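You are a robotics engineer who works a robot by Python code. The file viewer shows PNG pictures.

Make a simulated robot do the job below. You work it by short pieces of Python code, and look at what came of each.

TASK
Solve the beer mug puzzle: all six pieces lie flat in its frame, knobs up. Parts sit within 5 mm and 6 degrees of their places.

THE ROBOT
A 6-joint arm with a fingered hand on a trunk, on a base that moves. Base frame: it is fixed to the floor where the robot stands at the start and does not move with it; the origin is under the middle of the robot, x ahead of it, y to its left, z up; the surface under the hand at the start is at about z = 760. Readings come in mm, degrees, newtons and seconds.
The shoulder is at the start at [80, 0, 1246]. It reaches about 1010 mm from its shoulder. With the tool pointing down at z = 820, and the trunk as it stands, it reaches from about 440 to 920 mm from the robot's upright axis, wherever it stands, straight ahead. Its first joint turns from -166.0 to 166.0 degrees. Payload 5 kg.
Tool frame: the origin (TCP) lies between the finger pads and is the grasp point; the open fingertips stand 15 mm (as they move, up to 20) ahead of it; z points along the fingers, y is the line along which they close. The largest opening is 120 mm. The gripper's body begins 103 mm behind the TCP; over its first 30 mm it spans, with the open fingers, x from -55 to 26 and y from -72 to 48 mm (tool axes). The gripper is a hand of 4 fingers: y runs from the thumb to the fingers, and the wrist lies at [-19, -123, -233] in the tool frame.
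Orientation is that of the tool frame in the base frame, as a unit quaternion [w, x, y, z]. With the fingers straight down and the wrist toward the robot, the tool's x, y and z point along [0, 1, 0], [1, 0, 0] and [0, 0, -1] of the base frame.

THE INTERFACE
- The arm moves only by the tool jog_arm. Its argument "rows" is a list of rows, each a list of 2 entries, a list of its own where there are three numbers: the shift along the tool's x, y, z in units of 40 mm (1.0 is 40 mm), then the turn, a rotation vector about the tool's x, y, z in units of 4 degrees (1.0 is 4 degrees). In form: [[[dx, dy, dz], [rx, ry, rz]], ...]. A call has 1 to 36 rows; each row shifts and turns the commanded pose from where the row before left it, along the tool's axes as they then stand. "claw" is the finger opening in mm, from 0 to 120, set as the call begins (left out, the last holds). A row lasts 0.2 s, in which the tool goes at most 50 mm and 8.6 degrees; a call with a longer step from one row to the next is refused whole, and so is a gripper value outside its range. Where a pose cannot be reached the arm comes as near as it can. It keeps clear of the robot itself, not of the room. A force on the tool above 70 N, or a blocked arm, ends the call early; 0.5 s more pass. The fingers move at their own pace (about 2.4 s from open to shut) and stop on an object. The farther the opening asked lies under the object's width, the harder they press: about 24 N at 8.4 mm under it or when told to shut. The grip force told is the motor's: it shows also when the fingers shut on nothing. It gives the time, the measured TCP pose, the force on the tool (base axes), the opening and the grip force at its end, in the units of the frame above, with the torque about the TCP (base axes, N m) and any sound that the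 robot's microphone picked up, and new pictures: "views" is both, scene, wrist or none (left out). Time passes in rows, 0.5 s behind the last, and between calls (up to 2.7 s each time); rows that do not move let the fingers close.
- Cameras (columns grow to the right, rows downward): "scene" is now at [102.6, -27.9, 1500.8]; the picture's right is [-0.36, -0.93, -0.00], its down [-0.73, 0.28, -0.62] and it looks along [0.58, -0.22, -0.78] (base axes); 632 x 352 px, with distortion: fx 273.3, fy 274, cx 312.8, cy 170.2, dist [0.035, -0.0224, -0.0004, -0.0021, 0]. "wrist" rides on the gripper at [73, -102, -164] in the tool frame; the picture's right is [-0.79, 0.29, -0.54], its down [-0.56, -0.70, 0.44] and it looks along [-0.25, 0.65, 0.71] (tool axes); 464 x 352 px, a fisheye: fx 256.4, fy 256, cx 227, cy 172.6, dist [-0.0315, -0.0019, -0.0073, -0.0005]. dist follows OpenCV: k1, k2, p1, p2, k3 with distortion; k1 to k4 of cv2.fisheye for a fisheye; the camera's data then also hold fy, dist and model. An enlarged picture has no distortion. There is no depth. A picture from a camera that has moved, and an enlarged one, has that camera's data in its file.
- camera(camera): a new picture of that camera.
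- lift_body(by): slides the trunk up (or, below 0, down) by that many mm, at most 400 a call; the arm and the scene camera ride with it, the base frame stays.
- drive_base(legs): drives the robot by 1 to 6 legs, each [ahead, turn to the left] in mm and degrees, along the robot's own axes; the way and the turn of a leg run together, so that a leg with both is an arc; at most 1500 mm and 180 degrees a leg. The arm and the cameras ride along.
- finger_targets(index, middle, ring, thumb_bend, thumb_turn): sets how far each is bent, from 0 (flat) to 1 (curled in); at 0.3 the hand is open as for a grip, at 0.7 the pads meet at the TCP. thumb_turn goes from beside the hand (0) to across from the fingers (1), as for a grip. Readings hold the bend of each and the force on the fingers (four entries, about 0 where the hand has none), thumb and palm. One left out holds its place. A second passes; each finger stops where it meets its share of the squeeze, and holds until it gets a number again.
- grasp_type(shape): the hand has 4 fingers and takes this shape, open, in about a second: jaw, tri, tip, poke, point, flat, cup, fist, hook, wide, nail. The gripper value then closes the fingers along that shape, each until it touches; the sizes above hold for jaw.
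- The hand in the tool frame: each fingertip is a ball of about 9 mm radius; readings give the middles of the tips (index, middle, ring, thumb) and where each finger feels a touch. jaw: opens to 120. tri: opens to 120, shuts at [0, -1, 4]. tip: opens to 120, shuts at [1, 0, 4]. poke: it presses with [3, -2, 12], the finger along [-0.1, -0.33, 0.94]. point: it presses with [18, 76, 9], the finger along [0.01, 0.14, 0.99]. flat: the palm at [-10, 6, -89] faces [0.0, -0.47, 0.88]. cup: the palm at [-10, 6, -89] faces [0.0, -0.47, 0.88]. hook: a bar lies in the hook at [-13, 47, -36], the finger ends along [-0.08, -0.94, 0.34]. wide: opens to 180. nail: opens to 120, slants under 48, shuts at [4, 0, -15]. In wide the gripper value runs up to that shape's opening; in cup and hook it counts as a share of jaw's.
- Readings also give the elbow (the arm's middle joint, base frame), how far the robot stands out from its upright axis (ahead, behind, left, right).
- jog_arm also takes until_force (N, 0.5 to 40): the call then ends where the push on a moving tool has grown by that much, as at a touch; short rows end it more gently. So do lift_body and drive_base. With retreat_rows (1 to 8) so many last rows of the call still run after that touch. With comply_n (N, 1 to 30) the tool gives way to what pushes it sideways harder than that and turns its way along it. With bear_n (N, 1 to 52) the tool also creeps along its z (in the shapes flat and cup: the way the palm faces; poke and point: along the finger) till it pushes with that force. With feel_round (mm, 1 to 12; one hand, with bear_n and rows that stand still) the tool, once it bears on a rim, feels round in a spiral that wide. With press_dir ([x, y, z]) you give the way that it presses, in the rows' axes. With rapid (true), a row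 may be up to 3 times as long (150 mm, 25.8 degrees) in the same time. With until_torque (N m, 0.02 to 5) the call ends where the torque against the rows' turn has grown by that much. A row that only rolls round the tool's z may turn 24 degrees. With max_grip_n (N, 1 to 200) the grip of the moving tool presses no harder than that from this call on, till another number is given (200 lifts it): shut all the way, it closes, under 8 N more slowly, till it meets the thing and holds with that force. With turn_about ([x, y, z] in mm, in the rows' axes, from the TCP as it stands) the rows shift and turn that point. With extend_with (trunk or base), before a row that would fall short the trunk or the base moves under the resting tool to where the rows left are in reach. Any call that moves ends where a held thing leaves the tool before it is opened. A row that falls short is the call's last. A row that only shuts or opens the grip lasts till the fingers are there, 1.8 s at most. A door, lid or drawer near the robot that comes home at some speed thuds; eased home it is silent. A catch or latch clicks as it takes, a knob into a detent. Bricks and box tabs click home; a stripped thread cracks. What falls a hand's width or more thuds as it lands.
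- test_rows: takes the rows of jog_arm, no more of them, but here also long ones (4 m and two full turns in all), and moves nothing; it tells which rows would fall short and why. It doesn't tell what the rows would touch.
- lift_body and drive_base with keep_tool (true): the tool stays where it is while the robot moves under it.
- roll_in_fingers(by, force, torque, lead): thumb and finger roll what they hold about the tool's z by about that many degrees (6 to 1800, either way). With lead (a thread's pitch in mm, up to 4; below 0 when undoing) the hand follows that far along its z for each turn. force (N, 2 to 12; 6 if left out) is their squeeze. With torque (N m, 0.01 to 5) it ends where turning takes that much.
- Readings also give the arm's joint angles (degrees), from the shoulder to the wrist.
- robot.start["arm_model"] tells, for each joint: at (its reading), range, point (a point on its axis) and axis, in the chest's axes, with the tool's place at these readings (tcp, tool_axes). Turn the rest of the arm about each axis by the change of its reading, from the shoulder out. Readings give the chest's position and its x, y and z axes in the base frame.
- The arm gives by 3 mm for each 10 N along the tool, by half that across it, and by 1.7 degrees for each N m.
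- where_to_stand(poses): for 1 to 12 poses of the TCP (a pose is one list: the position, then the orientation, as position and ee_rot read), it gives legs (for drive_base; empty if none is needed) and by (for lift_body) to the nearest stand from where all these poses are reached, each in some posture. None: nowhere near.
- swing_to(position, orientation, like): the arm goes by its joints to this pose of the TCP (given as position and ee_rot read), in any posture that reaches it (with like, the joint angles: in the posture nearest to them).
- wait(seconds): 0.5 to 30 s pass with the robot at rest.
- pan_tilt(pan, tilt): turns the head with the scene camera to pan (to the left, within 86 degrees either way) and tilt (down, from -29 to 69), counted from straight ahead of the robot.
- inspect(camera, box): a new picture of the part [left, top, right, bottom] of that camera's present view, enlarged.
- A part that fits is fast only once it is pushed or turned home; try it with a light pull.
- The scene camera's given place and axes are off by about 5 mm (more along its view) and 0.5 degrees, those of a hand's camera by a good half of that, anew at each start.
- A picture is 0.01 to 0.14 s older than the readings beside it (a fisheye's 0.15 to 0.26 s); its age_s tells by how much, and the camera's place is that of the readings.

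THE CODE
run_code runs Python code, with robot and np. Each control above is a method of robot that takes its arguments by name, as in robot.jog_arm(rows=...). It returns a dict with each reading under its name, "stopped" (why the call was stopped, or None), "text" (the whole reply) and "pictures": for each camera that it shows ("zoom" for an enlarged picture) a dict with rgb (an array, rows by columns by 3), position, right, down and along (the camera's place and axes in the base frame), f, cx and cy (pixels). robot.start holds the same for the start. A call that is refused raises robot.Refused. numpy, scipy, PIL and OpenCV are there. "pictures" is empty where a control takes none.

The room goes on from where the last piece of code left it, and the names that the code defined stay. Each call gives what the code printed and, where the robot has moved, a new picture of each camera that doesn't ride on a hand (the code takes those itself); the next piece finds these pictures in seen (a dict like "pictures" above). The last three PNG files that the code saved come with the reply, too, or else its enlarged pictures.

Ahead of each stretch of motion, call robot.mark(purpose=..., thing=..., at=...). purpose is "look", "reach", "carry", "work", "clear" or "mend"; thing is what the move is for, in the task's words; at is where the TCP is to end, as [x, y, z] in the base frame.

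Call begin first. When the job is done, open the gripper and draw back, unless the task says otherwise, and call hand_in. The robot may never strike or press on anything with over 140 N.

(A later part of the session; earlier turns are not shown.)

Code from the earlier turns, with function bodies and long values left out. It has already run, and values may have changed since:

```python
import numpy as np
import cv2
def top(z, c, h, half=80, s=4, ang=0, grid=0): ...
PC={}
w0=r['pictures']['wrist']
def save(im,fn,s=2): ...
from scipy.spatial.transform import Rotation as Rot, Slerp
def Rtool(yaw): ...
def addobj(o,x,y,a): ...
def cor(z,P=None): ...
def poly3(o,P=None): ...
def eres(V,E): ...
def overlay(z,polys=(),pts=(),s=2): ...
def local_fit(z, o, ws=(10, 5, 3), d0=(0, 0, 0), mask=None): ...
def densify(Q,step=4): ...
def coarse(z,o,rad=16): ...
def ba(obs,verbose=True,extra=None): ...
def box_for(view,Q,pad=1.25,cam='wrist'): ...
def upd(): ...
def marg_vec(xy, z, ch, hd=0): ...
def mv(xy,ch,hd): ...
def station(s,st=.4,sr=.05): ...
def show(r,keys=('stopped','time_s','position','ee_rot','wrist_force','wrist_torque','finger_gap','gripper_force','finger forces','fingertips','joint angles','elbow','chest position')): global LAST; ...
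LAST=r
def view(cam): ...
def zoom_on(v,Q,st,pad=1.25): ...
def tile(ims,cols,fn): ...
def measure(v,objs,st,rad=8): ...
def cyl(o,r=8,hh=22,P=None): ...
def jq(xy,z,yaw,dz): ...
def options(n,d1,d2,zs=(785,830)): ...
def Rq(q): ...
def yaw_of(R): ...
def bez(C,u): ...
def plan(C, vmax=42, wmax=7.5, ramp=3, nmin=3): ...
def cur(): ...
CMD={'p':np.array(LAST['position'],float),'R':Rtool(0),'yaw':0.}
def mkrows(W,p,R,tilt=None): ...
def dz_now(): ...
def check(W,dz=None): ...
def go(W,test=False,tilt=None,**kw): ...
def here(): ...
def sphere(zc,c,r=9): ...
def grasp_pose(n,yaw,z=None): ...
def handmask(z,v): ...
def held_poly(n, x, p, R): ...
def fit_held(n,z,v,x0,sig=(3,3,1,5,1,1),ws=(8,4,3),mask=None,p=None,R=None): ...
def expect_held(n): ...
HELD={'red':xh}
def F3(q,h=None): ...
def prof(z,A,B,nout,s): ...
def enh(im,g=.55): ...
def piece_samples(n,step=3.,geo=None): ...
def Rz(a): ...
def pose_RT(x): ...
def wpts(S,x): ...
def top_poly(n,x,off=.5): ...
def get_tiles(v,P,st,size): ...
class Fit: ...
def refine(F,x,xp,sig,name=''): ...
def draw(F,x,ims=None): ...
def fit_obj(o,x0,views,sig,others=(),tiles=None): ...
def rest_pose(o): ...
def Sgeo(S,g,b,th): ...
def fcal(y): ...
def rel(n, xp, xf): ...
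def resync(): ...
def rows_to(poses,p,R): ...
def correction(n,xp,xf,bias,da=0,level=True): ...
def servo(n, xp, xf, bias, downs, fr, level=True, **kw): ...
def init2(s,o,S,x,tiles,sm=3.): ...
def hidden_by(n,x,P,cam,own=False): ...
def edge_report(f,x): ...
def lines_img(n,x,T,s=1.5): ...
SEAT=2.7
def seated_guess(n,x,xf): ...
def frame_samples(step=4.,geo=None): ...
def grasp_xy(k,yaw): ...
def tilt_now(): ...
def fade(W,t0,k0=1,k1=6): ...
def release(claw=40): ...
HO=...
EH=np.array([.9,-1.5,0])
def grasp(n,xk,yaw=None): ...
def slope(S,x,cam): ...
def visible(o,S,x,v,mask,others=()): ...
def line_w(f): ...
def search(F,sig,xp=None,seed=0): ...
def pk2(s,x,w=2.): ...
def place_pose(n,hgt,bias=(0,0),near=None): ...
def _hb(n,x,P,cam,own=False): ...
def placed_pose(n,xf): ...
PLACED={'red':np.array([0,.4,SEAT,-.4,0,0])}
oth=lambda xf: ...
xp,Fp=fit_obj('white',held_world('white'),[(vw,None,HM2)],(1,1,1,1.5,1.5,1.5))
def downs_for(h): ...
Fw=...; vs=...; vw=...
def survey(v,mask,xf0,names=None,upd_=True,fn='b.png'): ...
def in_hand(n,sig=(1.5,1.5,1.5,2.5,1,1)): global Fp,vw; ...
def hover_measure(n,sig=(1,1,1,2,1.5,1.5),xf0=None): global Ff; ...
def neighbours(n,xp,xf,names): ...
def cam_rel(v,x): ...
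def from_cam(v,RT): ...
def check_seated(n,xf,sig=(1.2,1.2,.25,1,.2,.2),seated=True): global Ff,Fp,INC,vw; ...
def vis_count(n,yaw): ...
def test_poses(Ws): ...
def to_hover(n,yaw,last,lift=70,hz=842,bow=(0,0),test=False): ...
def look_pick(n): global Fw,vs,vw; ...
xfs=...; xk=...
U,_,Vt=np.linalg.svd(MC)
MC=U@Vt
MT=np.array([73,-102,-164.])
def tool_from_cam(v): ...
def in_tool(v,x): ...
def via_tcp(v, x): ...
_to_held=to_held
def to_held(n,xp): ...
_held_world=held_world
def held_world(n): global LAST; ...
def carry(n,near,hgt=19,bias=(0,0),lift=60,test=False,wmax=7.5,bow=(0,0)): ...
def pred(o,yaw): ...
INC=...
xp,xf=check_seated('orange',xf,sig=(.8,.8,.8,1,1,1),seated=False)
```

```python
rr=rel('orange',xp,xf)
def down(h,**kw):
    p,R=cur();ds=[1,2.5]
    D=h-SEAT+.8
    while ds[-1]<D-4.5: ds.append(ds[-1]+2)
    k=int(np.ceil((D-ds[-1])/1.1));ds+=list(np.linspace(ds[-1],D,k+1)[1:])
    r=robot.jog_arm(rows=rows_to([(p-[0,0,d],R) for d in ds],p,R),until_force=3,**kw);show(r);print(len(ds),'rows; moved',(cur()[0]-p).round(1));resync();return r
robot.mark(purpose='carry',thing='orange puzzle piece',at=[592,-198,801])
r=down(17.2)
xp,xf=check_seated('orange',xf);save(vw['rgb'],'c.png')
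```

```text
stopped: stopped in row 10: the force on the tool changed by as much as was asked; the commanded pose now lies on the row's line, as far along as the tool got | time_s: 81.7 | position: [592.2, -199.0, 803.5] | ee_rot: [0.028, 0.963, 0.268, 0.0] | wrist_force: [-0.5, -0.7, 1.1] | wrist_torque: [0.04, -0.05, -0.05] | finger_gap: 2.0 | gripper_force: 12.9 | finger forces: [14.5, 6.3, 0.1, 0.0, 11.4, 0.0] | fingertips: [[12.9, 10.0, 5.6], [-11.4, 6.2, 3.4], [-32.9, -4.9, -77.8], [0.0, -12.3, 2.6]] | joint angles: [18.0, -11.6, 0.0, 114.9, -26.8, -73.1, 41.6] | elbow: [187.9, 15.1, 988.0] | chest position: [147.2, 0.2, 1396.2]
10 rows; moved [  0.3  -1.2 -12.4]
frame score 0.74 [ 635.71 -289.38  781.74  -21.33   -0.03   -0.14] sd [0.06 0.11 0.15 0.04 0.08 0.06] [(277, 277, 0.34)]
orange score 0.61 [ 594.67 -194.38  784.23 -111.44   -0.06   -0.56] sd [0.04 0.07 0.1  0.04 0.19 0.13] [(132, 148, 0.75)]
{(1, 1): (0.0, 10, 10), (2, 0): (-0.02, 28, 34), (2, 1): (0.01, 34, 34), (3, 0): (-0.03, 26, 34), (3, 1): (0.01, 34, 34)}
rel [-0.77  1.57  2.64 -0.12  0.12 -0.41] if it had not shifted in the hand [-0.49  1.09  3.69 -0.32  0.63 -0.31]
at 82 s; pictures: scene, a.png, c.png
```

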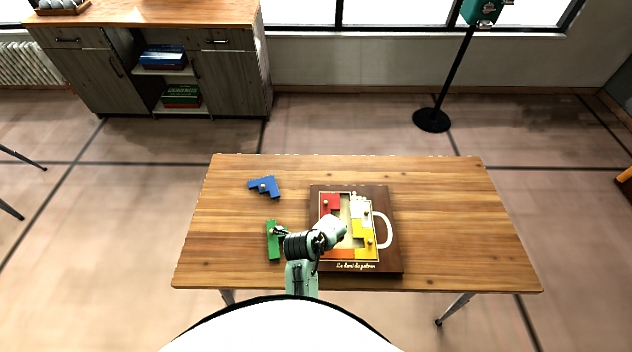

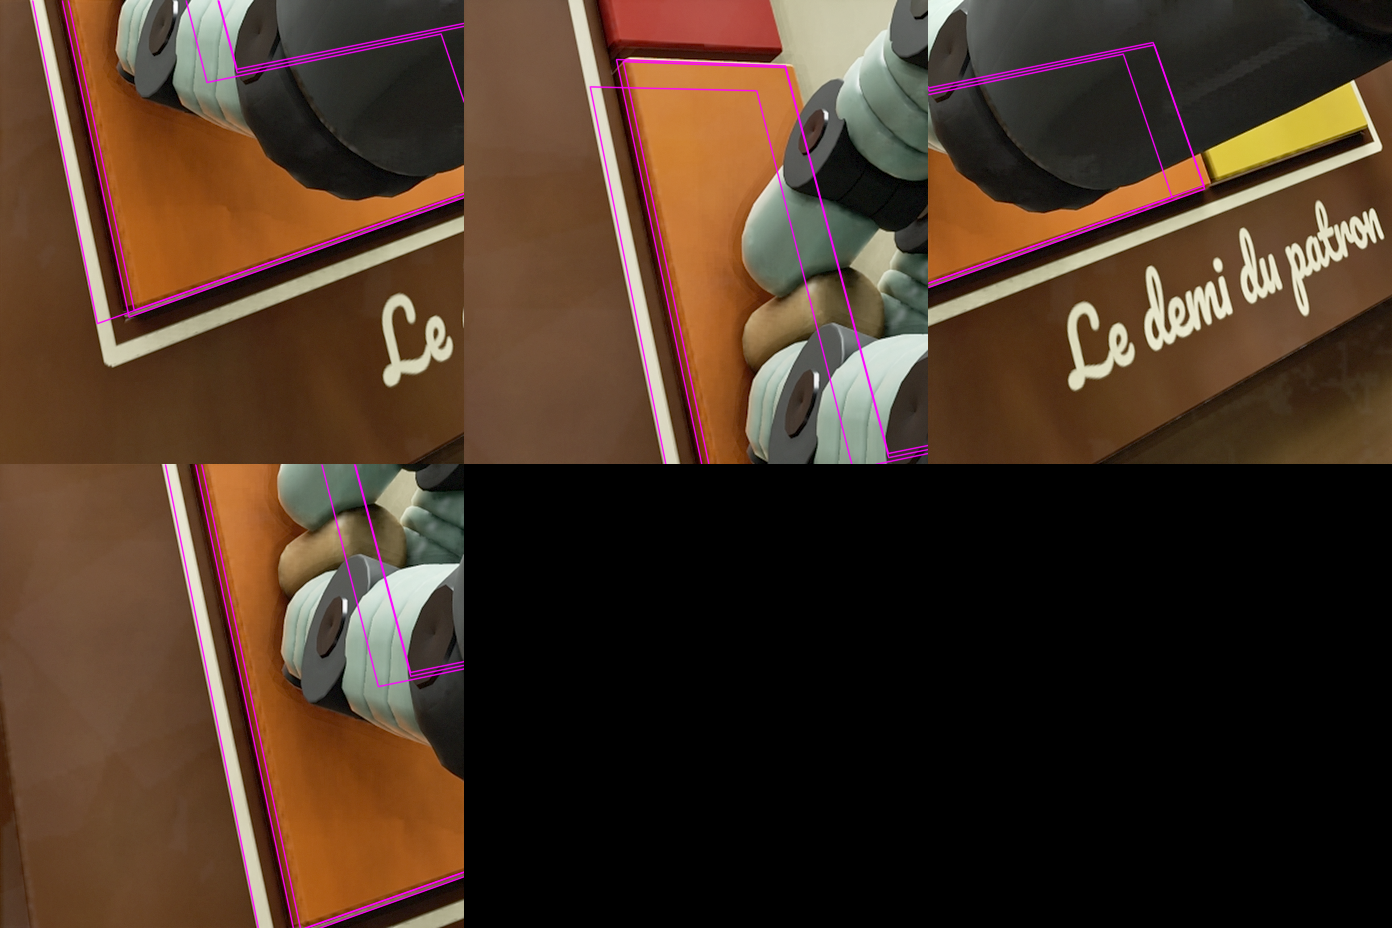

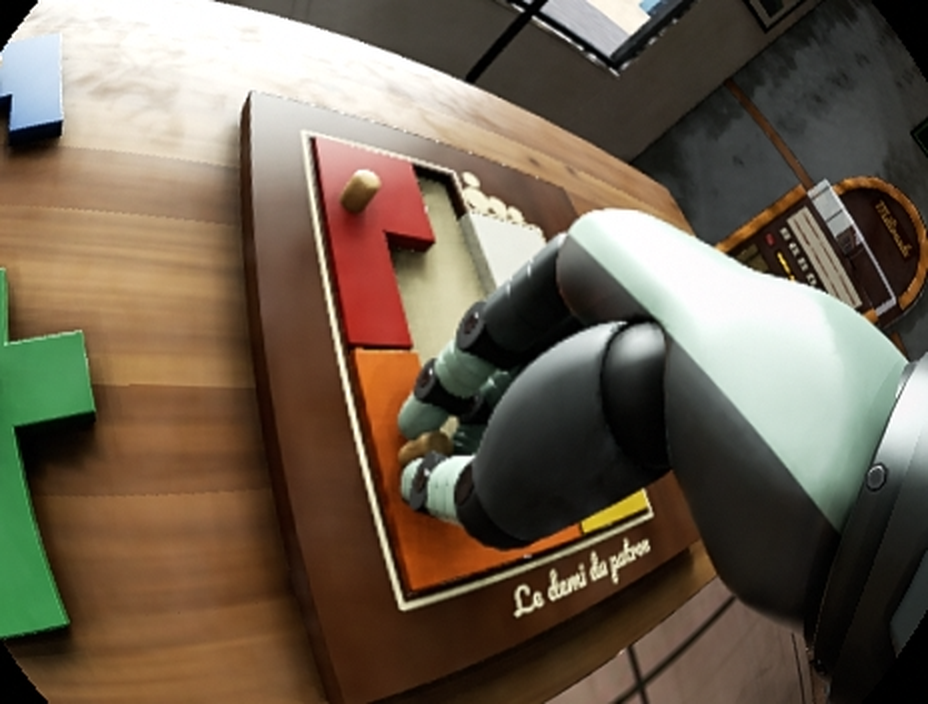

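```python
PLACED['orange']=np.array([-.4,.7,SEAT,-.1,0,0])
if to_hover('green',74,'orange',lift=55,bow=(50,-10)):
    xk=look_pick('green')
    xfs,rs_=survey(vs,None,xfs,fn=None)
    z=zoom_on(vs,poly3('frame'),None,1.1);save(top(cor(z),xfs,xfs[2]+SEAT,140,3.5,xfs[3]),'b.png',1)
```

```text
[[592, -199, 806, -59], [594, -198, 824, -56], [602, -194, 836, -48], [612, -188, 844, -40], [623, -181, 849, -32], [633, -173, 852, -25], [642, -165, 855, -17], [652, -156, 857, -9], [660, -147, 858, -1], [669, -138, 859, 7], [676, -128, 860, 15], [683, -118, 860, 23], [689, -107, 859, 31], [694, -96, 858, 39], [698, -85, 857, 46], [700, -73, 855, 54], [701, -61, 851, 62], [699, -48, 846, 70], [696, -41, 843, 73], [696, -40, 842, 74]]
20 rows; q min [  20.  -10.   91.  -23. -106.  -83.] max [ 28.  15. 121.  39. -76.  39.] max step [2. 2. 3. 6. 3. 9.] elbow zmin 987.0
every row is in reach
stopped: None | time_s: 83.3 | finger_gap: 37.6 | wrist_force: [0.5, 0.8, 0.6] | position: [592.3, -199.2, 803.3]
stopped: None | time_s: 87.6 | position: [693.9, -39.8, 839.6] | ee_rot: [0.001, 0.14, 0.99, 0.0] | wrist_force: [-0.2, 0.7, -0.3] | wrist_torque: [-0.02, 0.02, 0.0] | finger_gap: 37.6 | gripper_force: 0.0 | finger forces: [0.1, 0.0, 0.0, 0.1, 0.1, 0.0] | fingertips: [[11.1, 27.6, 3.6], [-11.8, 27.4, 4.8], [-32.5, -7.8, -65.9], [0.2, -27.9, 2.9]] | joint angles: [20.0, 15.2, 0.0, 91.5, 38.5, -105.5, -82.8] | elbow: [362.2, -48.6, 1012.1] | chest position: [147.3, 0.1, 1396.2]
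measured - commanded [-1.6  0.6 -2.4] [-0.02 -0.11 -0.1 ]
green score 0.52 [693.71 -41.06 772.74  -9.41  -0.13   0.06] sd [0.05 0.05 0.14 0.07 0.14 0.17] [(187, 193, 0.39)]
[693.88 -41.8  772.73 -10.01   0.     0.  ]
{(0, 0): (0.07, 10, 10), (0, 1): (-0.02, 10, 10), (1, 0): (-0.05, 22, 22), (1, 1): (-0.01, 22, 22), (1, 2): (0.02, 21, 22), (2, 0): (-0.05, 10, 10), (2, 1): (0.1, 8, 10), (2, 2): (0.21, 7, 10), (3, 0): (-0.03, 10, 10), (3, 1): (0.17, 10, 10), (3, 2): (-0.07, 10, 10), (4, 1): (0.04, 8, 8), (7, 1): (-0.0, 39, 39)}
frame score 0.60 [ 633.92 -290.48  781.89  -21.27    0.04   -0.22] sd [0.22 0.24 0.61 0.04 0.07 0.07] [(274, 401, 0.24)]
red score 0.70 [ 728.26 -250.17  784.96  -21.95    0.06   -0.13] sd [0.1  0.08 0.1  0.08 0.06 0.12] [(96, 96, 0.38)]
    scene red rel [ 1.31 -0.21  2.68 -0.68 -0.01  0.09]
white score 0.82 [ 642.09 -370.99  784.55  158.96    0.05   -0.19] sd [0.11 0.08 0.1  0.1  0.05 0.06] [(130, 130, 0.25)]
    scene white rel [ 0.82 -0.07  2.68  0.23  0.    0.04]
yellow score 0.75 [ 540.42 -332.63  784.18  248.56    0.05   -0.19] sd [0.09 0.08 0.1  0.08 0.05 0.06] [(185, 191, 0.39)]
    scene yellow rel [ 0.16 -1.19  2.68 -0.18  0.    0.03]
orange score 0.71 [ 593.51 -196.36  784.51  248.31    0.06   -0.22] sd [0.1  0.08 0.1  0.1  0.06 0.05] [(79, 98, 0.68)]
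    scene orange rel [ 0.22  1.06  2.71 -0.42  0.02  0.01]
at 88 s; pictures: scene, c.png, a.png, b.png
```

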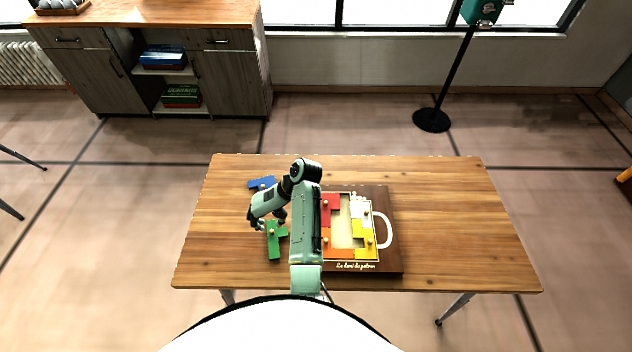

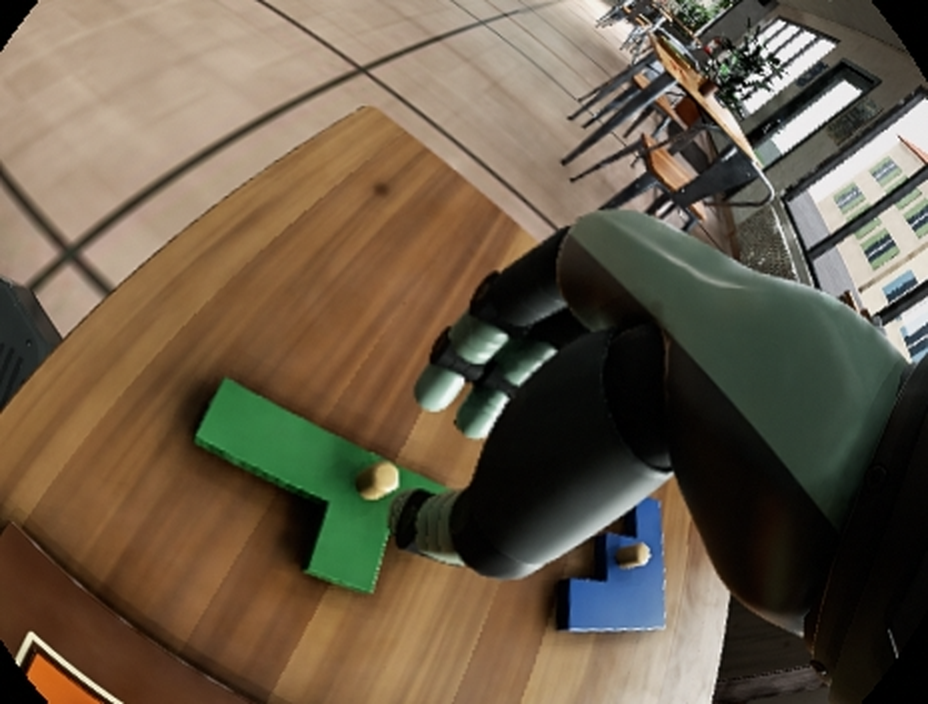

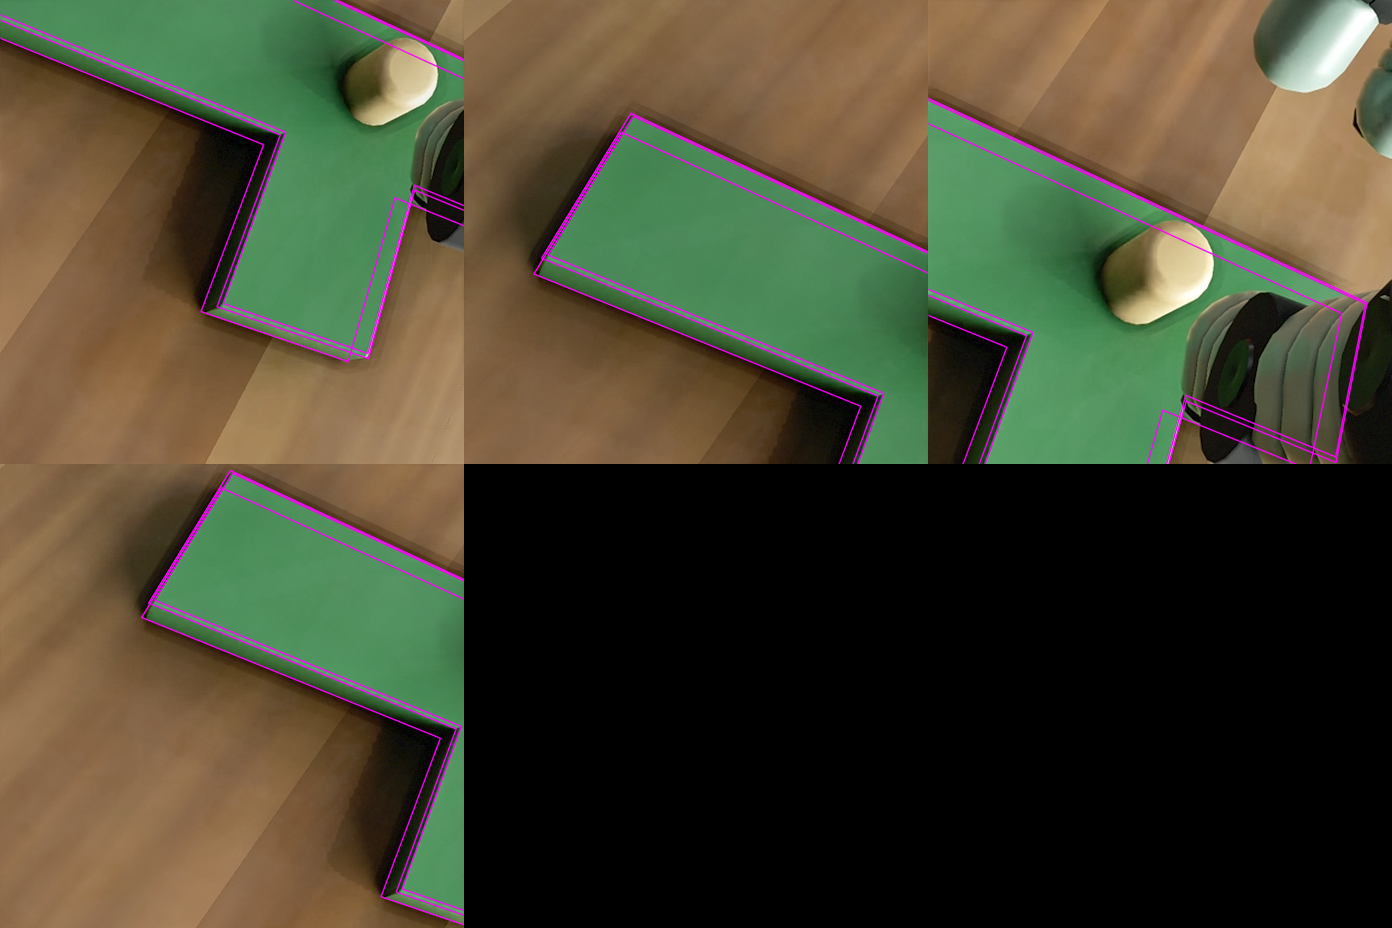

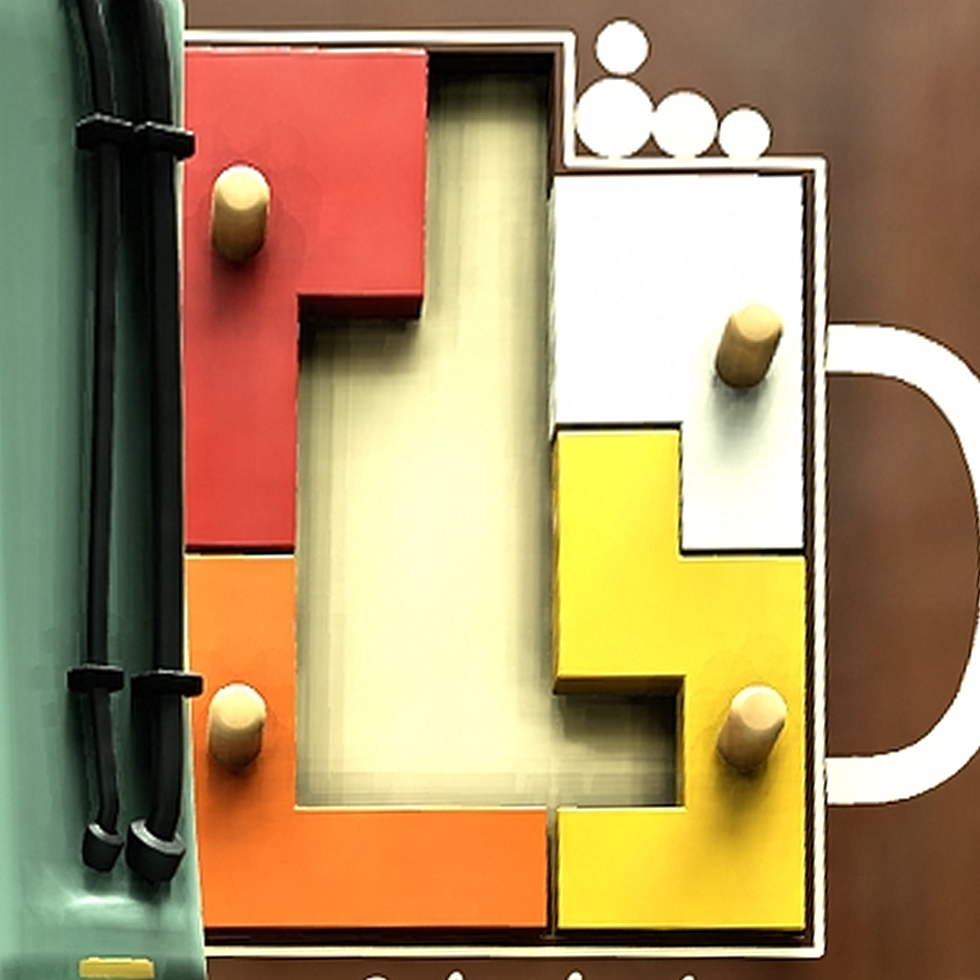

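```python
PLACED['orange']=np.array([-.2,.95,SEAT,-.4,0,0])
if grasp('green',via_tcp(vw,xk)):
    x=in_hand('green',(2,2,1,4,1,1));tile(lines_img('green',x,Fp[0].tiles,1),3,'b.png')
    carry('green',-117,hgt=21,lift=62,test=True,wmax=7.8)
```

```text
grasp at [693.2 -38.4 787.9  73.9]
7 rows; q min [  20.   14.   84.   37. -105.  -88.] max [ 20.  15.  91.  38. -99. -83.] max step [0. 0. 2. 0. 1. 1.] elbow zmin 1011.0
stopped: None | time_s: 90.2 | position: [694.2, -39.1, 787.8] | ee_rot: [-0.004, 0.141, 0.99, 0.002] | wrist_force: [-0.3, 0.5, -0.1] | wrist_torque: [0.0, 0.0, 0.04] | finger_gap: 37.6 | gripper_force: 0.0 | finger forces: [0.1, 0.1, 0.1, 0.0, 0.1, 0.0] | fingertips: [[11.1, 27.6, 3.6], [-11.8, 27.4, 4.8], [-32.5, -7.8, -65.9], [0.2, -27.9, 2.9]] | joint angles: [20.0, 14.7, 0.0, 83.4, 37.5, -99.1, -87.7] | elbow: [359.5, -45.5, 1009.0] | chest position: [147.4, 0.1, 1396.2]
measured - commanded [ 1.  -0.7 -0.1] [ 0.29  0.42 -0.11]
stopped: None | time_s: 92.5 | position: [694.3, -39.2, 788.0] | ee_rot: [-0.004, 0.141, 0.99, 0.002] | wrist_force: [0.3, 0.3, -0.2] | wrist_torque: [0.0, -0.01, 0.0] | finger_gap: 7.0 | gripper_force: 10.6 | finger forces: [4.9, 5.7, 0.0, 0.0, 8.8, 0.1] | fingertips: [[12.0, 10.9, 5.2], [-12.1, 11.9, 4.2], [-33.7, -6.8, -72.3], [0.9, -12.7, 3.3]] | joint angles: [20.0, 14.7, 0.0, 83.5, 37.5, -99.1, -87.7] | elbow: [359.5, -45.5, 1009.0] | chest position: [147.4, 0.1, 1396.2]
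green score 0.53 [694.27 -41.   772.36 -11.11  -0.56   0.38] sd [0.04 0.05 0.12 0.07 0.11 0.18] [(179, 179, 0.45)]
{(0, 0): (0.04, 10, 10), (0, 1): (-0.02, 10, 10), (1, 0): (-0.07, 22, 22), (1, 1): (-0.02, 22, 22), (1, 2): (-0.0, 22, 22), (2, 0): (-0.11, 10, 10), (2, 1): (0.05, 10, 10), (2, 2): (0.07, 10, 10), (3, 0): (0.03, 10, 10), (3, 1): (0.16, 10, 10), (3, 2): (-0.06, 10, 10), (4, 1): (-0.0, 9, 9), (7, 1): (-0.01, 24, 24)}
held [  0.6   -1.03  15.15 -84.98   0.7   -0.18]
[[694, -39, 789, 74], [694, -40, 800, 72], [694, -44, 813, 67], [693, -51, 823, 60], [693, -59, 830, 52], [692, -68, 836, 44], [691, -77, 840, 37], [690, -87, 844, 29], [689, -97, 847, 21], [688, -108, 850, 13], [687, -119, 852, 6], [686, -130, 854, -2], [685, -141, 855, -10], [684, -152, 857, -17], [683, -164, 857, -25], [682, -176, 858, -33], [681, -188, 858, -40], [680, -200, 858, -48], [679, -212, 858, -56], [678, -224, 857, -64], [677, -236, 856, -71], [676, -249, 855, -79], [675, -261, 853, -87], [674, -273, 850, -94], [673, -285, 845, -102], [672, -296, 839, -110], [671, -303, 829, -115], [671, -305, 819, -116], [671, -305, 818, -116]]
29 rows; q min [  18.   -1.   81.  -38. -102.  -88.] max [ 24.  20. 114.  38. -77.  88.] max step [1. 2. 5. 5. 3. 8.] elbow zmin 989.0
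every row is in reach
clearance over knobs 17.5
at 93 s; pictures: scene, b.png
```

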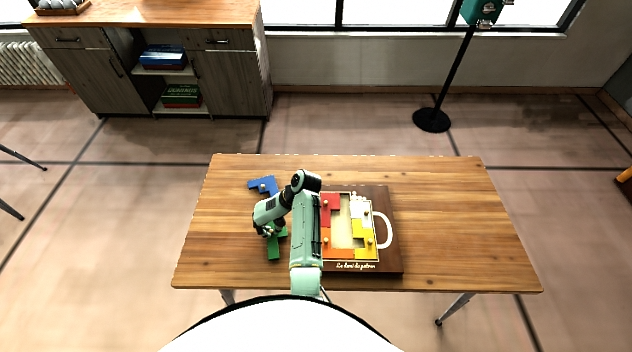

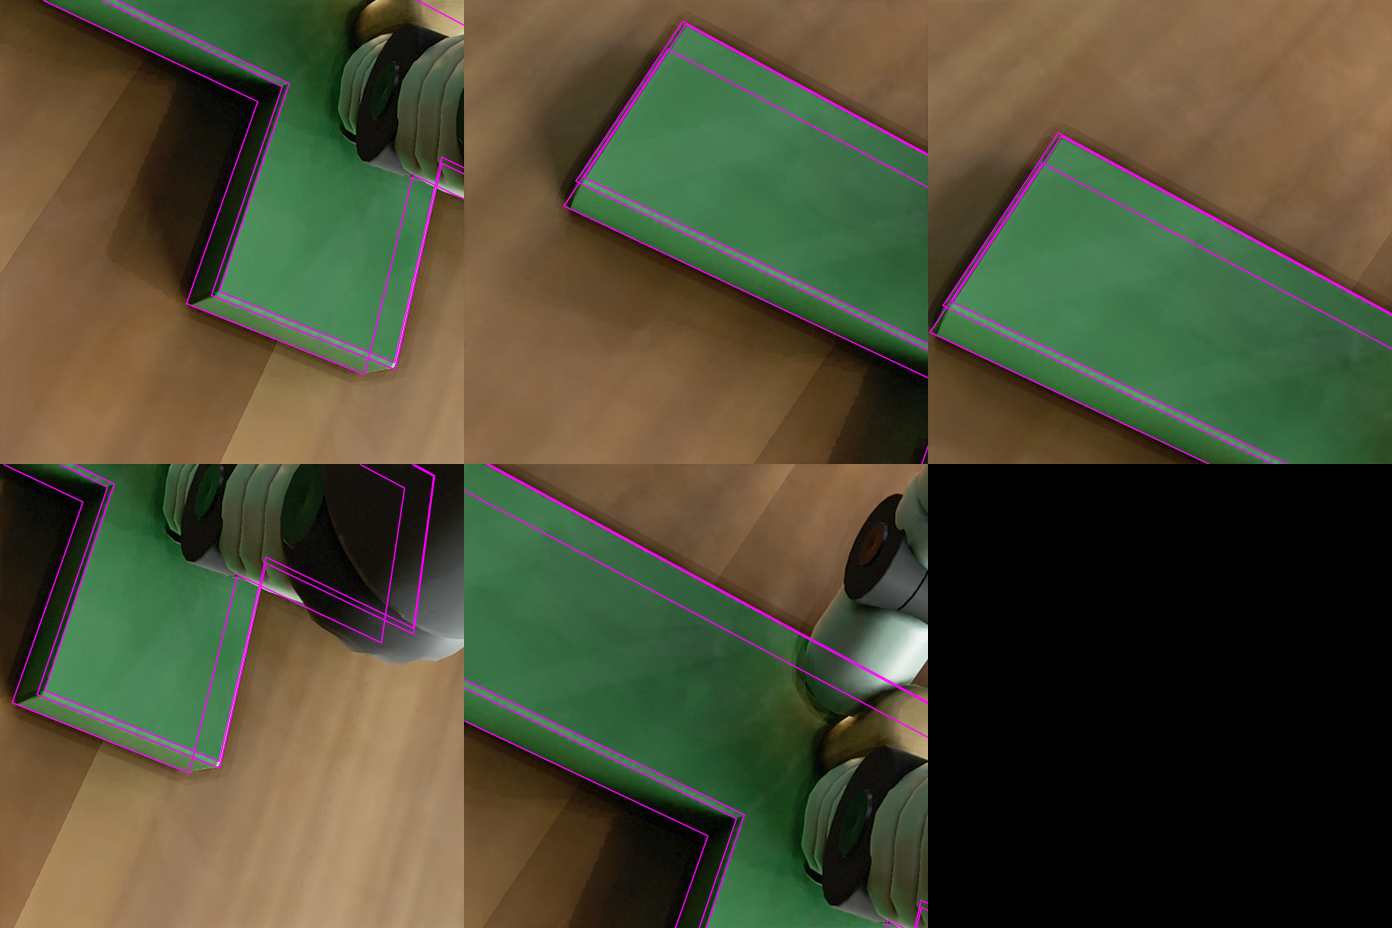

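```python
if carry('green',-117,hgt=22,lift=62,wmax=7.8,bias=(-1,0)):
    xp,xf=hover_measure('green');INC=cam_rel(vw,xp);neighbours('green',xp,xf,['red','white'])
```

```text
[[694, -39, 789, 74], [694, -40, 800, 72], [694, -44, 813, 67], [693, -51, 823, 60], [692, -59, 830, 52], [692, -68, 836, 44], [691, -77, 841, 37], [690, -87, 844, 29], [689, -97, 847, 21], [688, -108, 850, 13], [687, -119, 852, 6], [686, -130, 854, -2], [685, -141, 856, -10], [684, -152, 857, -17], [683, -164, 858, -25], [682, -176, 858, -33], [681, -188, 859, -40], [680, -200, 859, -48], [678, -212, 859, -56], [677, -224, 858, -64], [676, -236, 857, -71], [675, -248, 855, -79], [674, -260, 853, -87], [673, -273, 850, -94], [672, -284, 846, -102], [671, -295, 840, -110], [670, -303, 830, -115], [670, -304, 820, -116], [670, -304, 819, -116]]
29 rows; q min [  18.   -1.   81.  -38. -103.  -88.] max [ 24.  20. 115.  38. -77.  88.] max step [1. 2. 5. 5. 3. 8.] elbow zmin 989.0
every row is in reach
clearance over knobs 18.3
stopped: None | time_s: 98.7 | position: [670.9, -303.8, 819.3] | ee_rot: [0.0, 0.974, -0.228, 0.003] | wrist_force: [0.7, 0.0, -1.0] | wrist_torque: [0.01, 0.0, 0.03] | finger_gap: 6.0 | gripper_force: 14.8 | finger forces: [6.9, 8.2, 0.0, 0.0, 12.2, 0.1] | fingertips: [[10.8, 9.6, 3.4], [-12.1, 11.9, 4.2], [-32.7, -5.1, -77.9], [0.9, -12.7, 3.3]] | joint angles: [21.2, 19.6, 0.0, 81.6, -37.8, -101.8, 87.5] | elbow: [390.0, -62.3, 1025.5] | chest position: [147.4, -0.1, 1396.2]
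measured - commanded [1.  0.5 0.7] [-0.08 -0.33  0.02]
green score 0.54 [ 675.05 -303.73  805.64 -198.46    1.94   -0.78] sd [0.04 0.04 0.11 0.07 0.12 0.17] [(170, 178, 0.59)]
{(0, 0): (-0.02, 10, 10), (0, 1): (-0.0, 9, 10), (1, 0): (-0.1, 19, 22), (1, 1): (0.06, 22, 22), (1, 2): (0.03, 22, 22), (2, 0): (-0.13, 7, 10), (2, 1): (0.03, 10, 10), (2, 2): (0.04, 10, 10), (3, 0): (-0.07, 9, 10), (3, 1): (-0.01, 10, 10), (3, 2): (0.03, 10, 10), (4, 1): (0.02, 9, 9), (7, 1): (0.02, 23, 23)}
held [  0.68  -1.44  15.1  -82.14   2.06  -0.49]
frame score 0.78 [ 640.87 -290.42  782.8   -21.37   -0.02    0.08] sd [0.04 0.03 0.11 0.02 0.07 0.1 ] [(251, 251, 0.3)]
{(0, 3): (0.05, 9, 9), (0, 4): (-0.05, 14, 14), (1, 3): (0.07, 3, 3), (1, 4): (-0.04, 16, 16), (3, 3): (0.08, 28, 28), (3, 4): (-0.1, 18, 18), (4, 3): (0.11, 64, 64), (4, 4): (-0.11, 64, 64), (5, 3): (0.0, 35, 35)}
rel [ 0.65  0.04 22.88  2.92  2.14 -0.08]
red score 0.60 [ 734.75 -249.64  785.51  -21.84    0.02    0.08] sd [0.03 0.04 0.11 0.04 0.09 0.09] [(158, 174, 0.48)]
    red rel [ 0.56  0.19  2.86 -0.47  0.03  0.02] known [ 0.9  -0.15  2.7  -0.63  0.    0.  ]
white score 0.83 [ 649.37 -371.32  785.52  158.8    -0.02    0.08] sd [0.08 0.13 0.15 0.07 0.1  0.09] [(54, 54, 0.26)]
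    white rel [ 1.4  -0.24  2.71  0.17 -0.   -0.  ] known [ 0.45 -0.08  2.7   0.28  0.    0.  ]
at 99 s; pictures: scene, c.png, a.png, b.png
```

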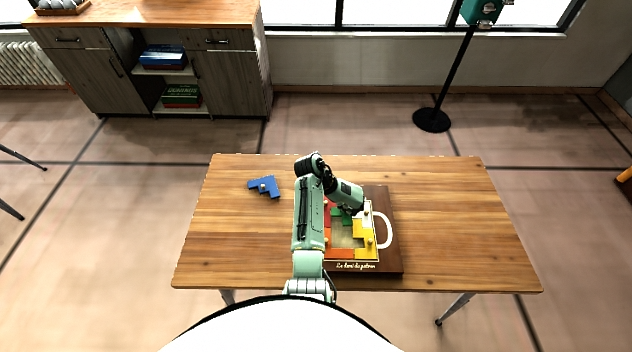

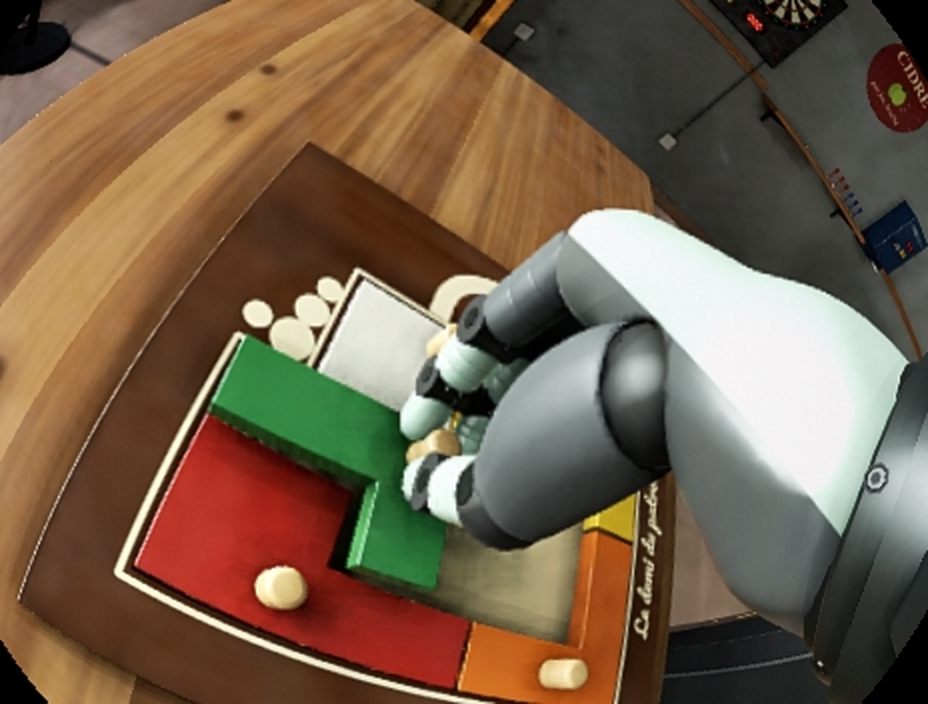

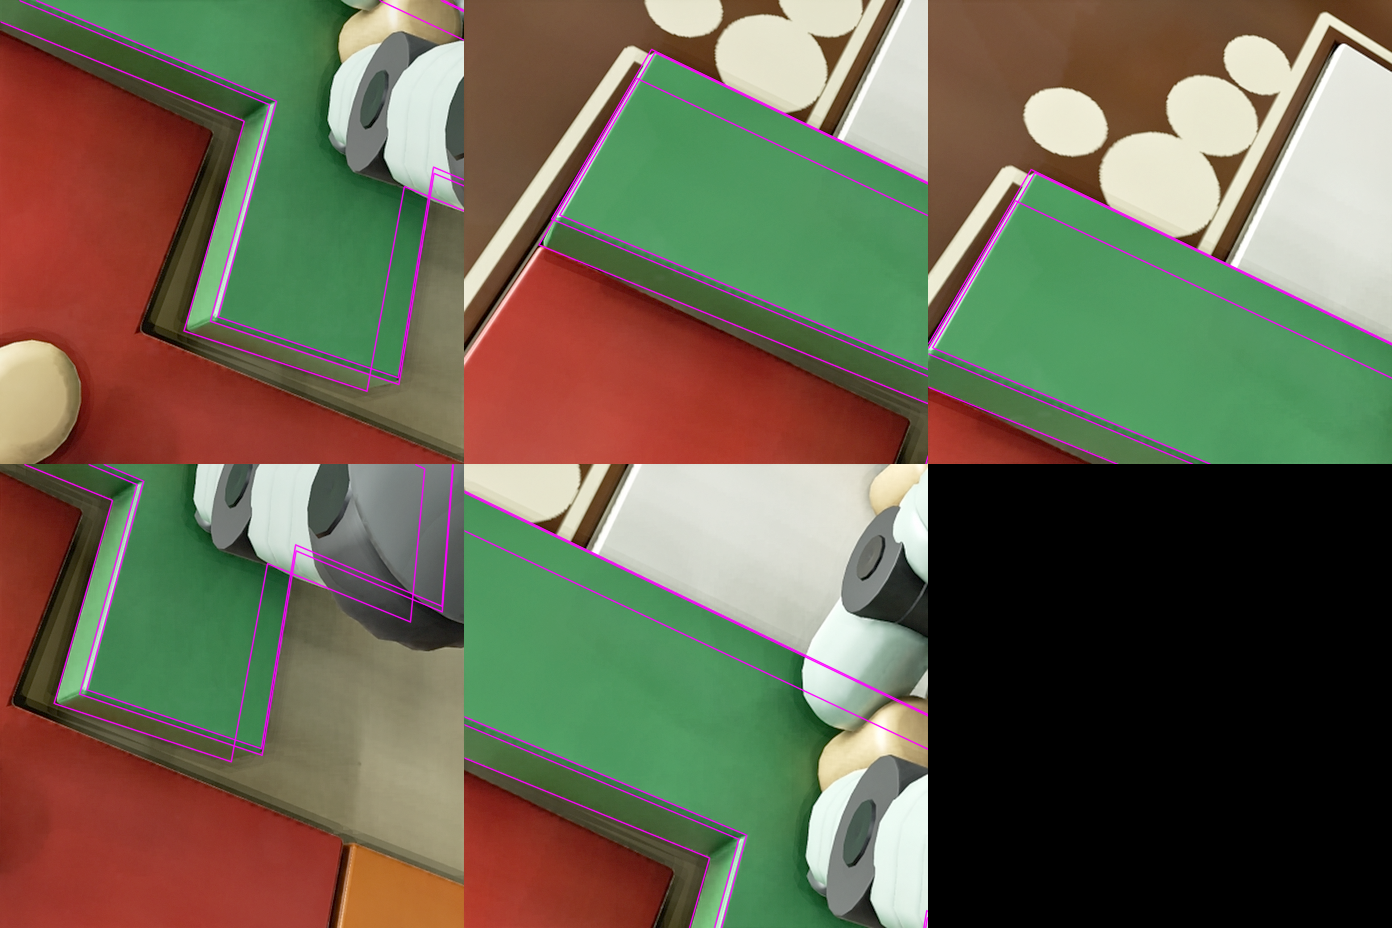

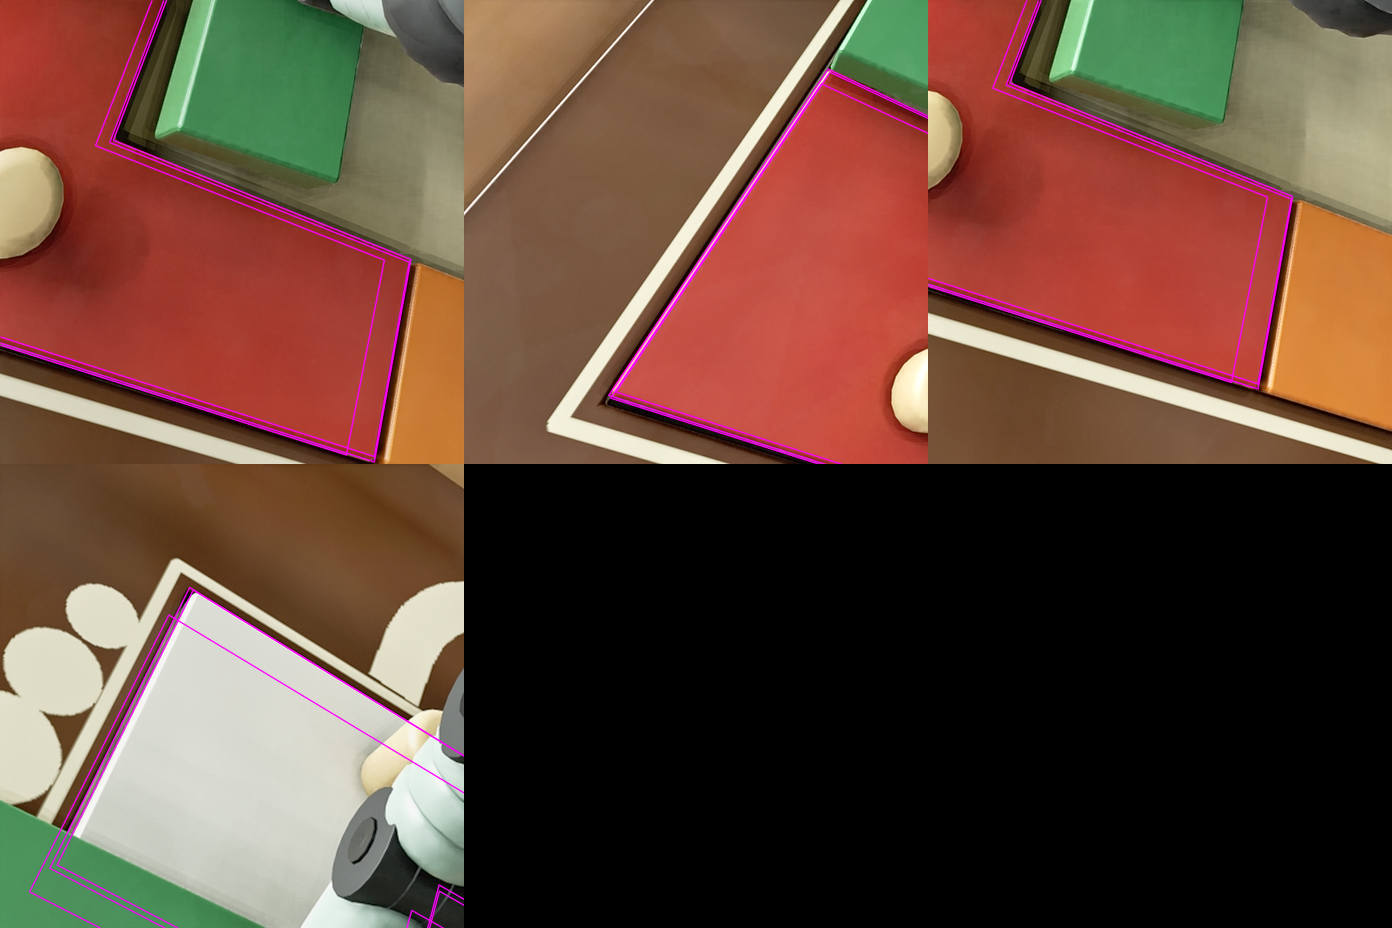

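```python
r=servo('green',xp,xf,(-.4,-.15),[.5,2,4,5.7,6.3],[.25,.65,.9,1])
xp,xf=check_seated('green',xf,sig=(.5,.5,.5,.7,.7,.7),seated=False);neighbours('green',xp,xf,['red'])
```

```text
correction [-1.05  0.21  0.  ] [-1.95  0.91 -2.92]
stopped: None | time_s: 100.0 | position: [668.5, -303.4, 812.5] | ee_rot: [0.021, 0.968, -0.251, -0.004] | wrist_force: [-0.4, -0.1, -0.1] | wrist_torque: [-0.03, -0.01, 0.03] | finger_gap: 6.0 | gripper_force: 15.0 | finger forces: [7.0, 8.4, 0.0, 0.0, 12.2, 0.0] | fingertips: [[10.8, 9.6, 3.4], [-12.1, 11.9, 4.2], [-32.7, -5.1, -77.9], [0.9, -12.7, 3.3]] | joint angles: [20.1, 20.5, 0.0, 78.3, -39.9, -102.5, 91.4] | elbow: [392.2, -61.9, 1025.3] | chest position: [147.3, -0.0, 1396.2]
moved [-2.4  0.4 -6.8] asked [-0.8  0.9 -6.2] turned [-2.15  1.33 -2.73]
frame score 0.77 [ 640.27 -290.77  781.24  -21.43   -0.48    0.27] sd [0.03 0.03 0.11 0.02 0.08 0.1 ] [(252, 252, 0.33)]
green score 0.57 [ 672.15 -303.28  798.29  158.78   -0.18    0.58] sd [0.04 0.04 0.11 0.07 0.11 0.16] [(167, 178, 0.46)]
{(0, 0): (0.0, 10, 10), (0, 1): (-0.02, 10, 10), (1, 0): (-0.04, 14, 22), (1, 1): (-0.02, 21, 22), (1, 2): (0.04, 22, 22), (2, 0): (-0.14, 10, 10), (2, 1): (0.05, 10, 10), (2, 2): (0.05, 10, 10), (3, 0): (-0.08, 8, 10), (3, 1): (-0.0, 10, 10), (3, 2): (-0.0, 10, 10), (4, 1): (0.05, 8, 8), (7, 1): (0.02, 24, 24)}
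rel [-1.78 -0.17 17.09  0.21  0.17  0.4 ] if it had not shifted in the hand [-1.55  0.03 17.45  0.11  0.28  0.38]
red score 0.62 [ 734.19 -250.09  783.34  -22.     -0.49    0.34] sd [0.03 0.03 0.11 0.03 0.08 0.1 ] [(195, 218, 0.51)]
    red rel [ 0.56  0.15  2.89 -0.57 -0.04  0.06] known [ 0.9  -0.15  2.7  -0.63  0.    0.  ]
at 100 s; pictures: scene, a.png, b.png
```

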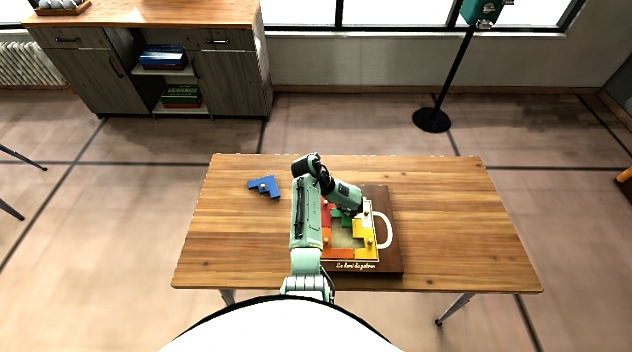

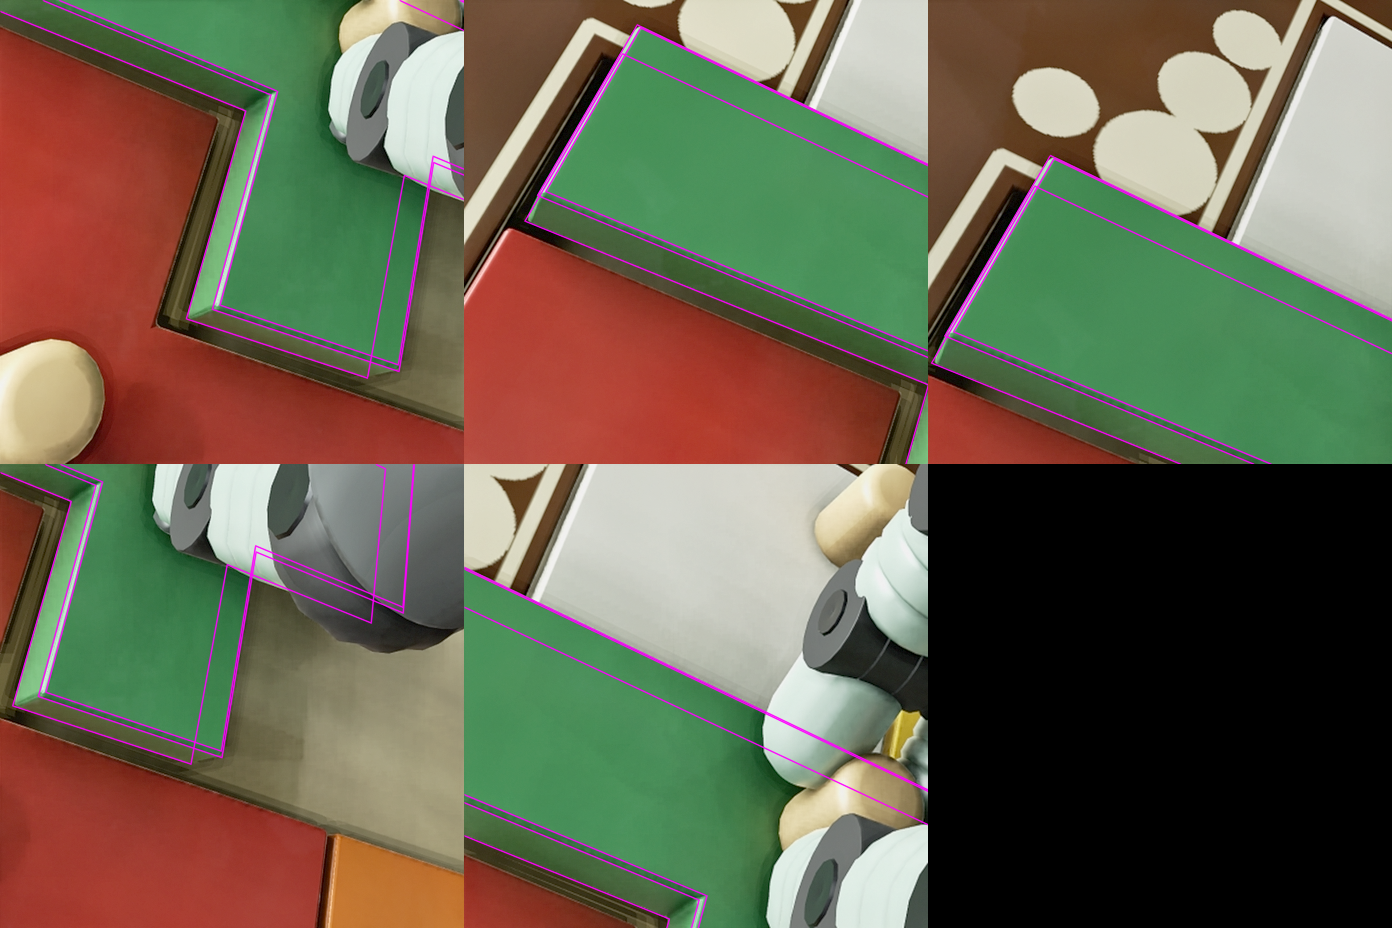

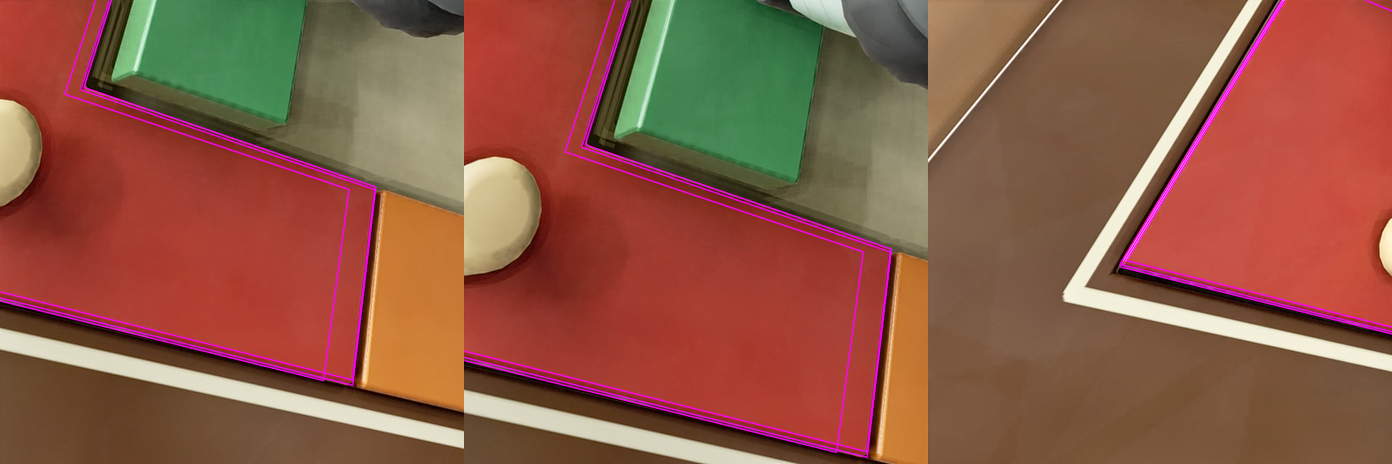

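```python
r=down(17.1)
xp,xf=check_seated('green',xf,sig=(1,1,1.5,1,1,1),seated=False);save(vw['rgb'],'c.png')
```

```text
stopped: None | time_s: 102.2 | position: [669.5, -303.5, 799.8] | ee_rot: [0.02, 0.967, -0.252, -0.004] | wrist_force: [-1.1, -0.8, 2.0] | wrist_torque: [0.02, 0.03, -0.02] | finger_gap: 6.3 | gripper_force: 15.1 | finger forces: [8.5, 10.8, 0.0, 0.0, 13.8, 0.1] | fingertips: [[12.4, 9.9, 4.2], [-11.3, 11.2, 4.5], [-32.7, -5.1, -77.9], [0.9, -12.7, 3.3]] | joint angles: [20.1, 20.6, 0.0, 76.0, -39.6, -100.7, 93.0] | elbow: [395.4, -65.1, 1028.6] | chest position: [147.2, 0.1, 1396.3]
10 rows; moved [  1.   -0.1 -12.7]
frame score 0.77 [ 640.43 -290.59  781.87  -21.48   -0.02   -0.03] sd [0.03 0.02 0.08 0.02 0.07 0.07] [(259, 259, 0.34)]
green score 0.66 [ 673.4  -303.87  785.35  159.03   -0.12    0.02] sd [0.04 0.05 0.1  0.07 0.1  0.15] [(117, 136, 0.6)]
{(0, 0): (0.02, 10, 10), (0, 1): (-0.0, 10, 10), (1, 0): (-0.13, 8, 22), (1, 1): (0.06, 20, 22), (2, 0): (-0.12, 8, 10), (2, 1): (0.04, 10, 10), (3, 0): (-0.1, 9, 10), (3, 1): (-0.02, 10, 10), (4, 1): (0.0, 8, 8), (7, 1): (0.01, 24, 24)}
rel [-0.46 -0.29  3.46  0.51 -0.11  0.01] if it had not shifted in the hand [-1.11 -0.56  2.96  0.2  -0.31  0.42]
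at 102 s; pictures: scene, a.png, c.png
```

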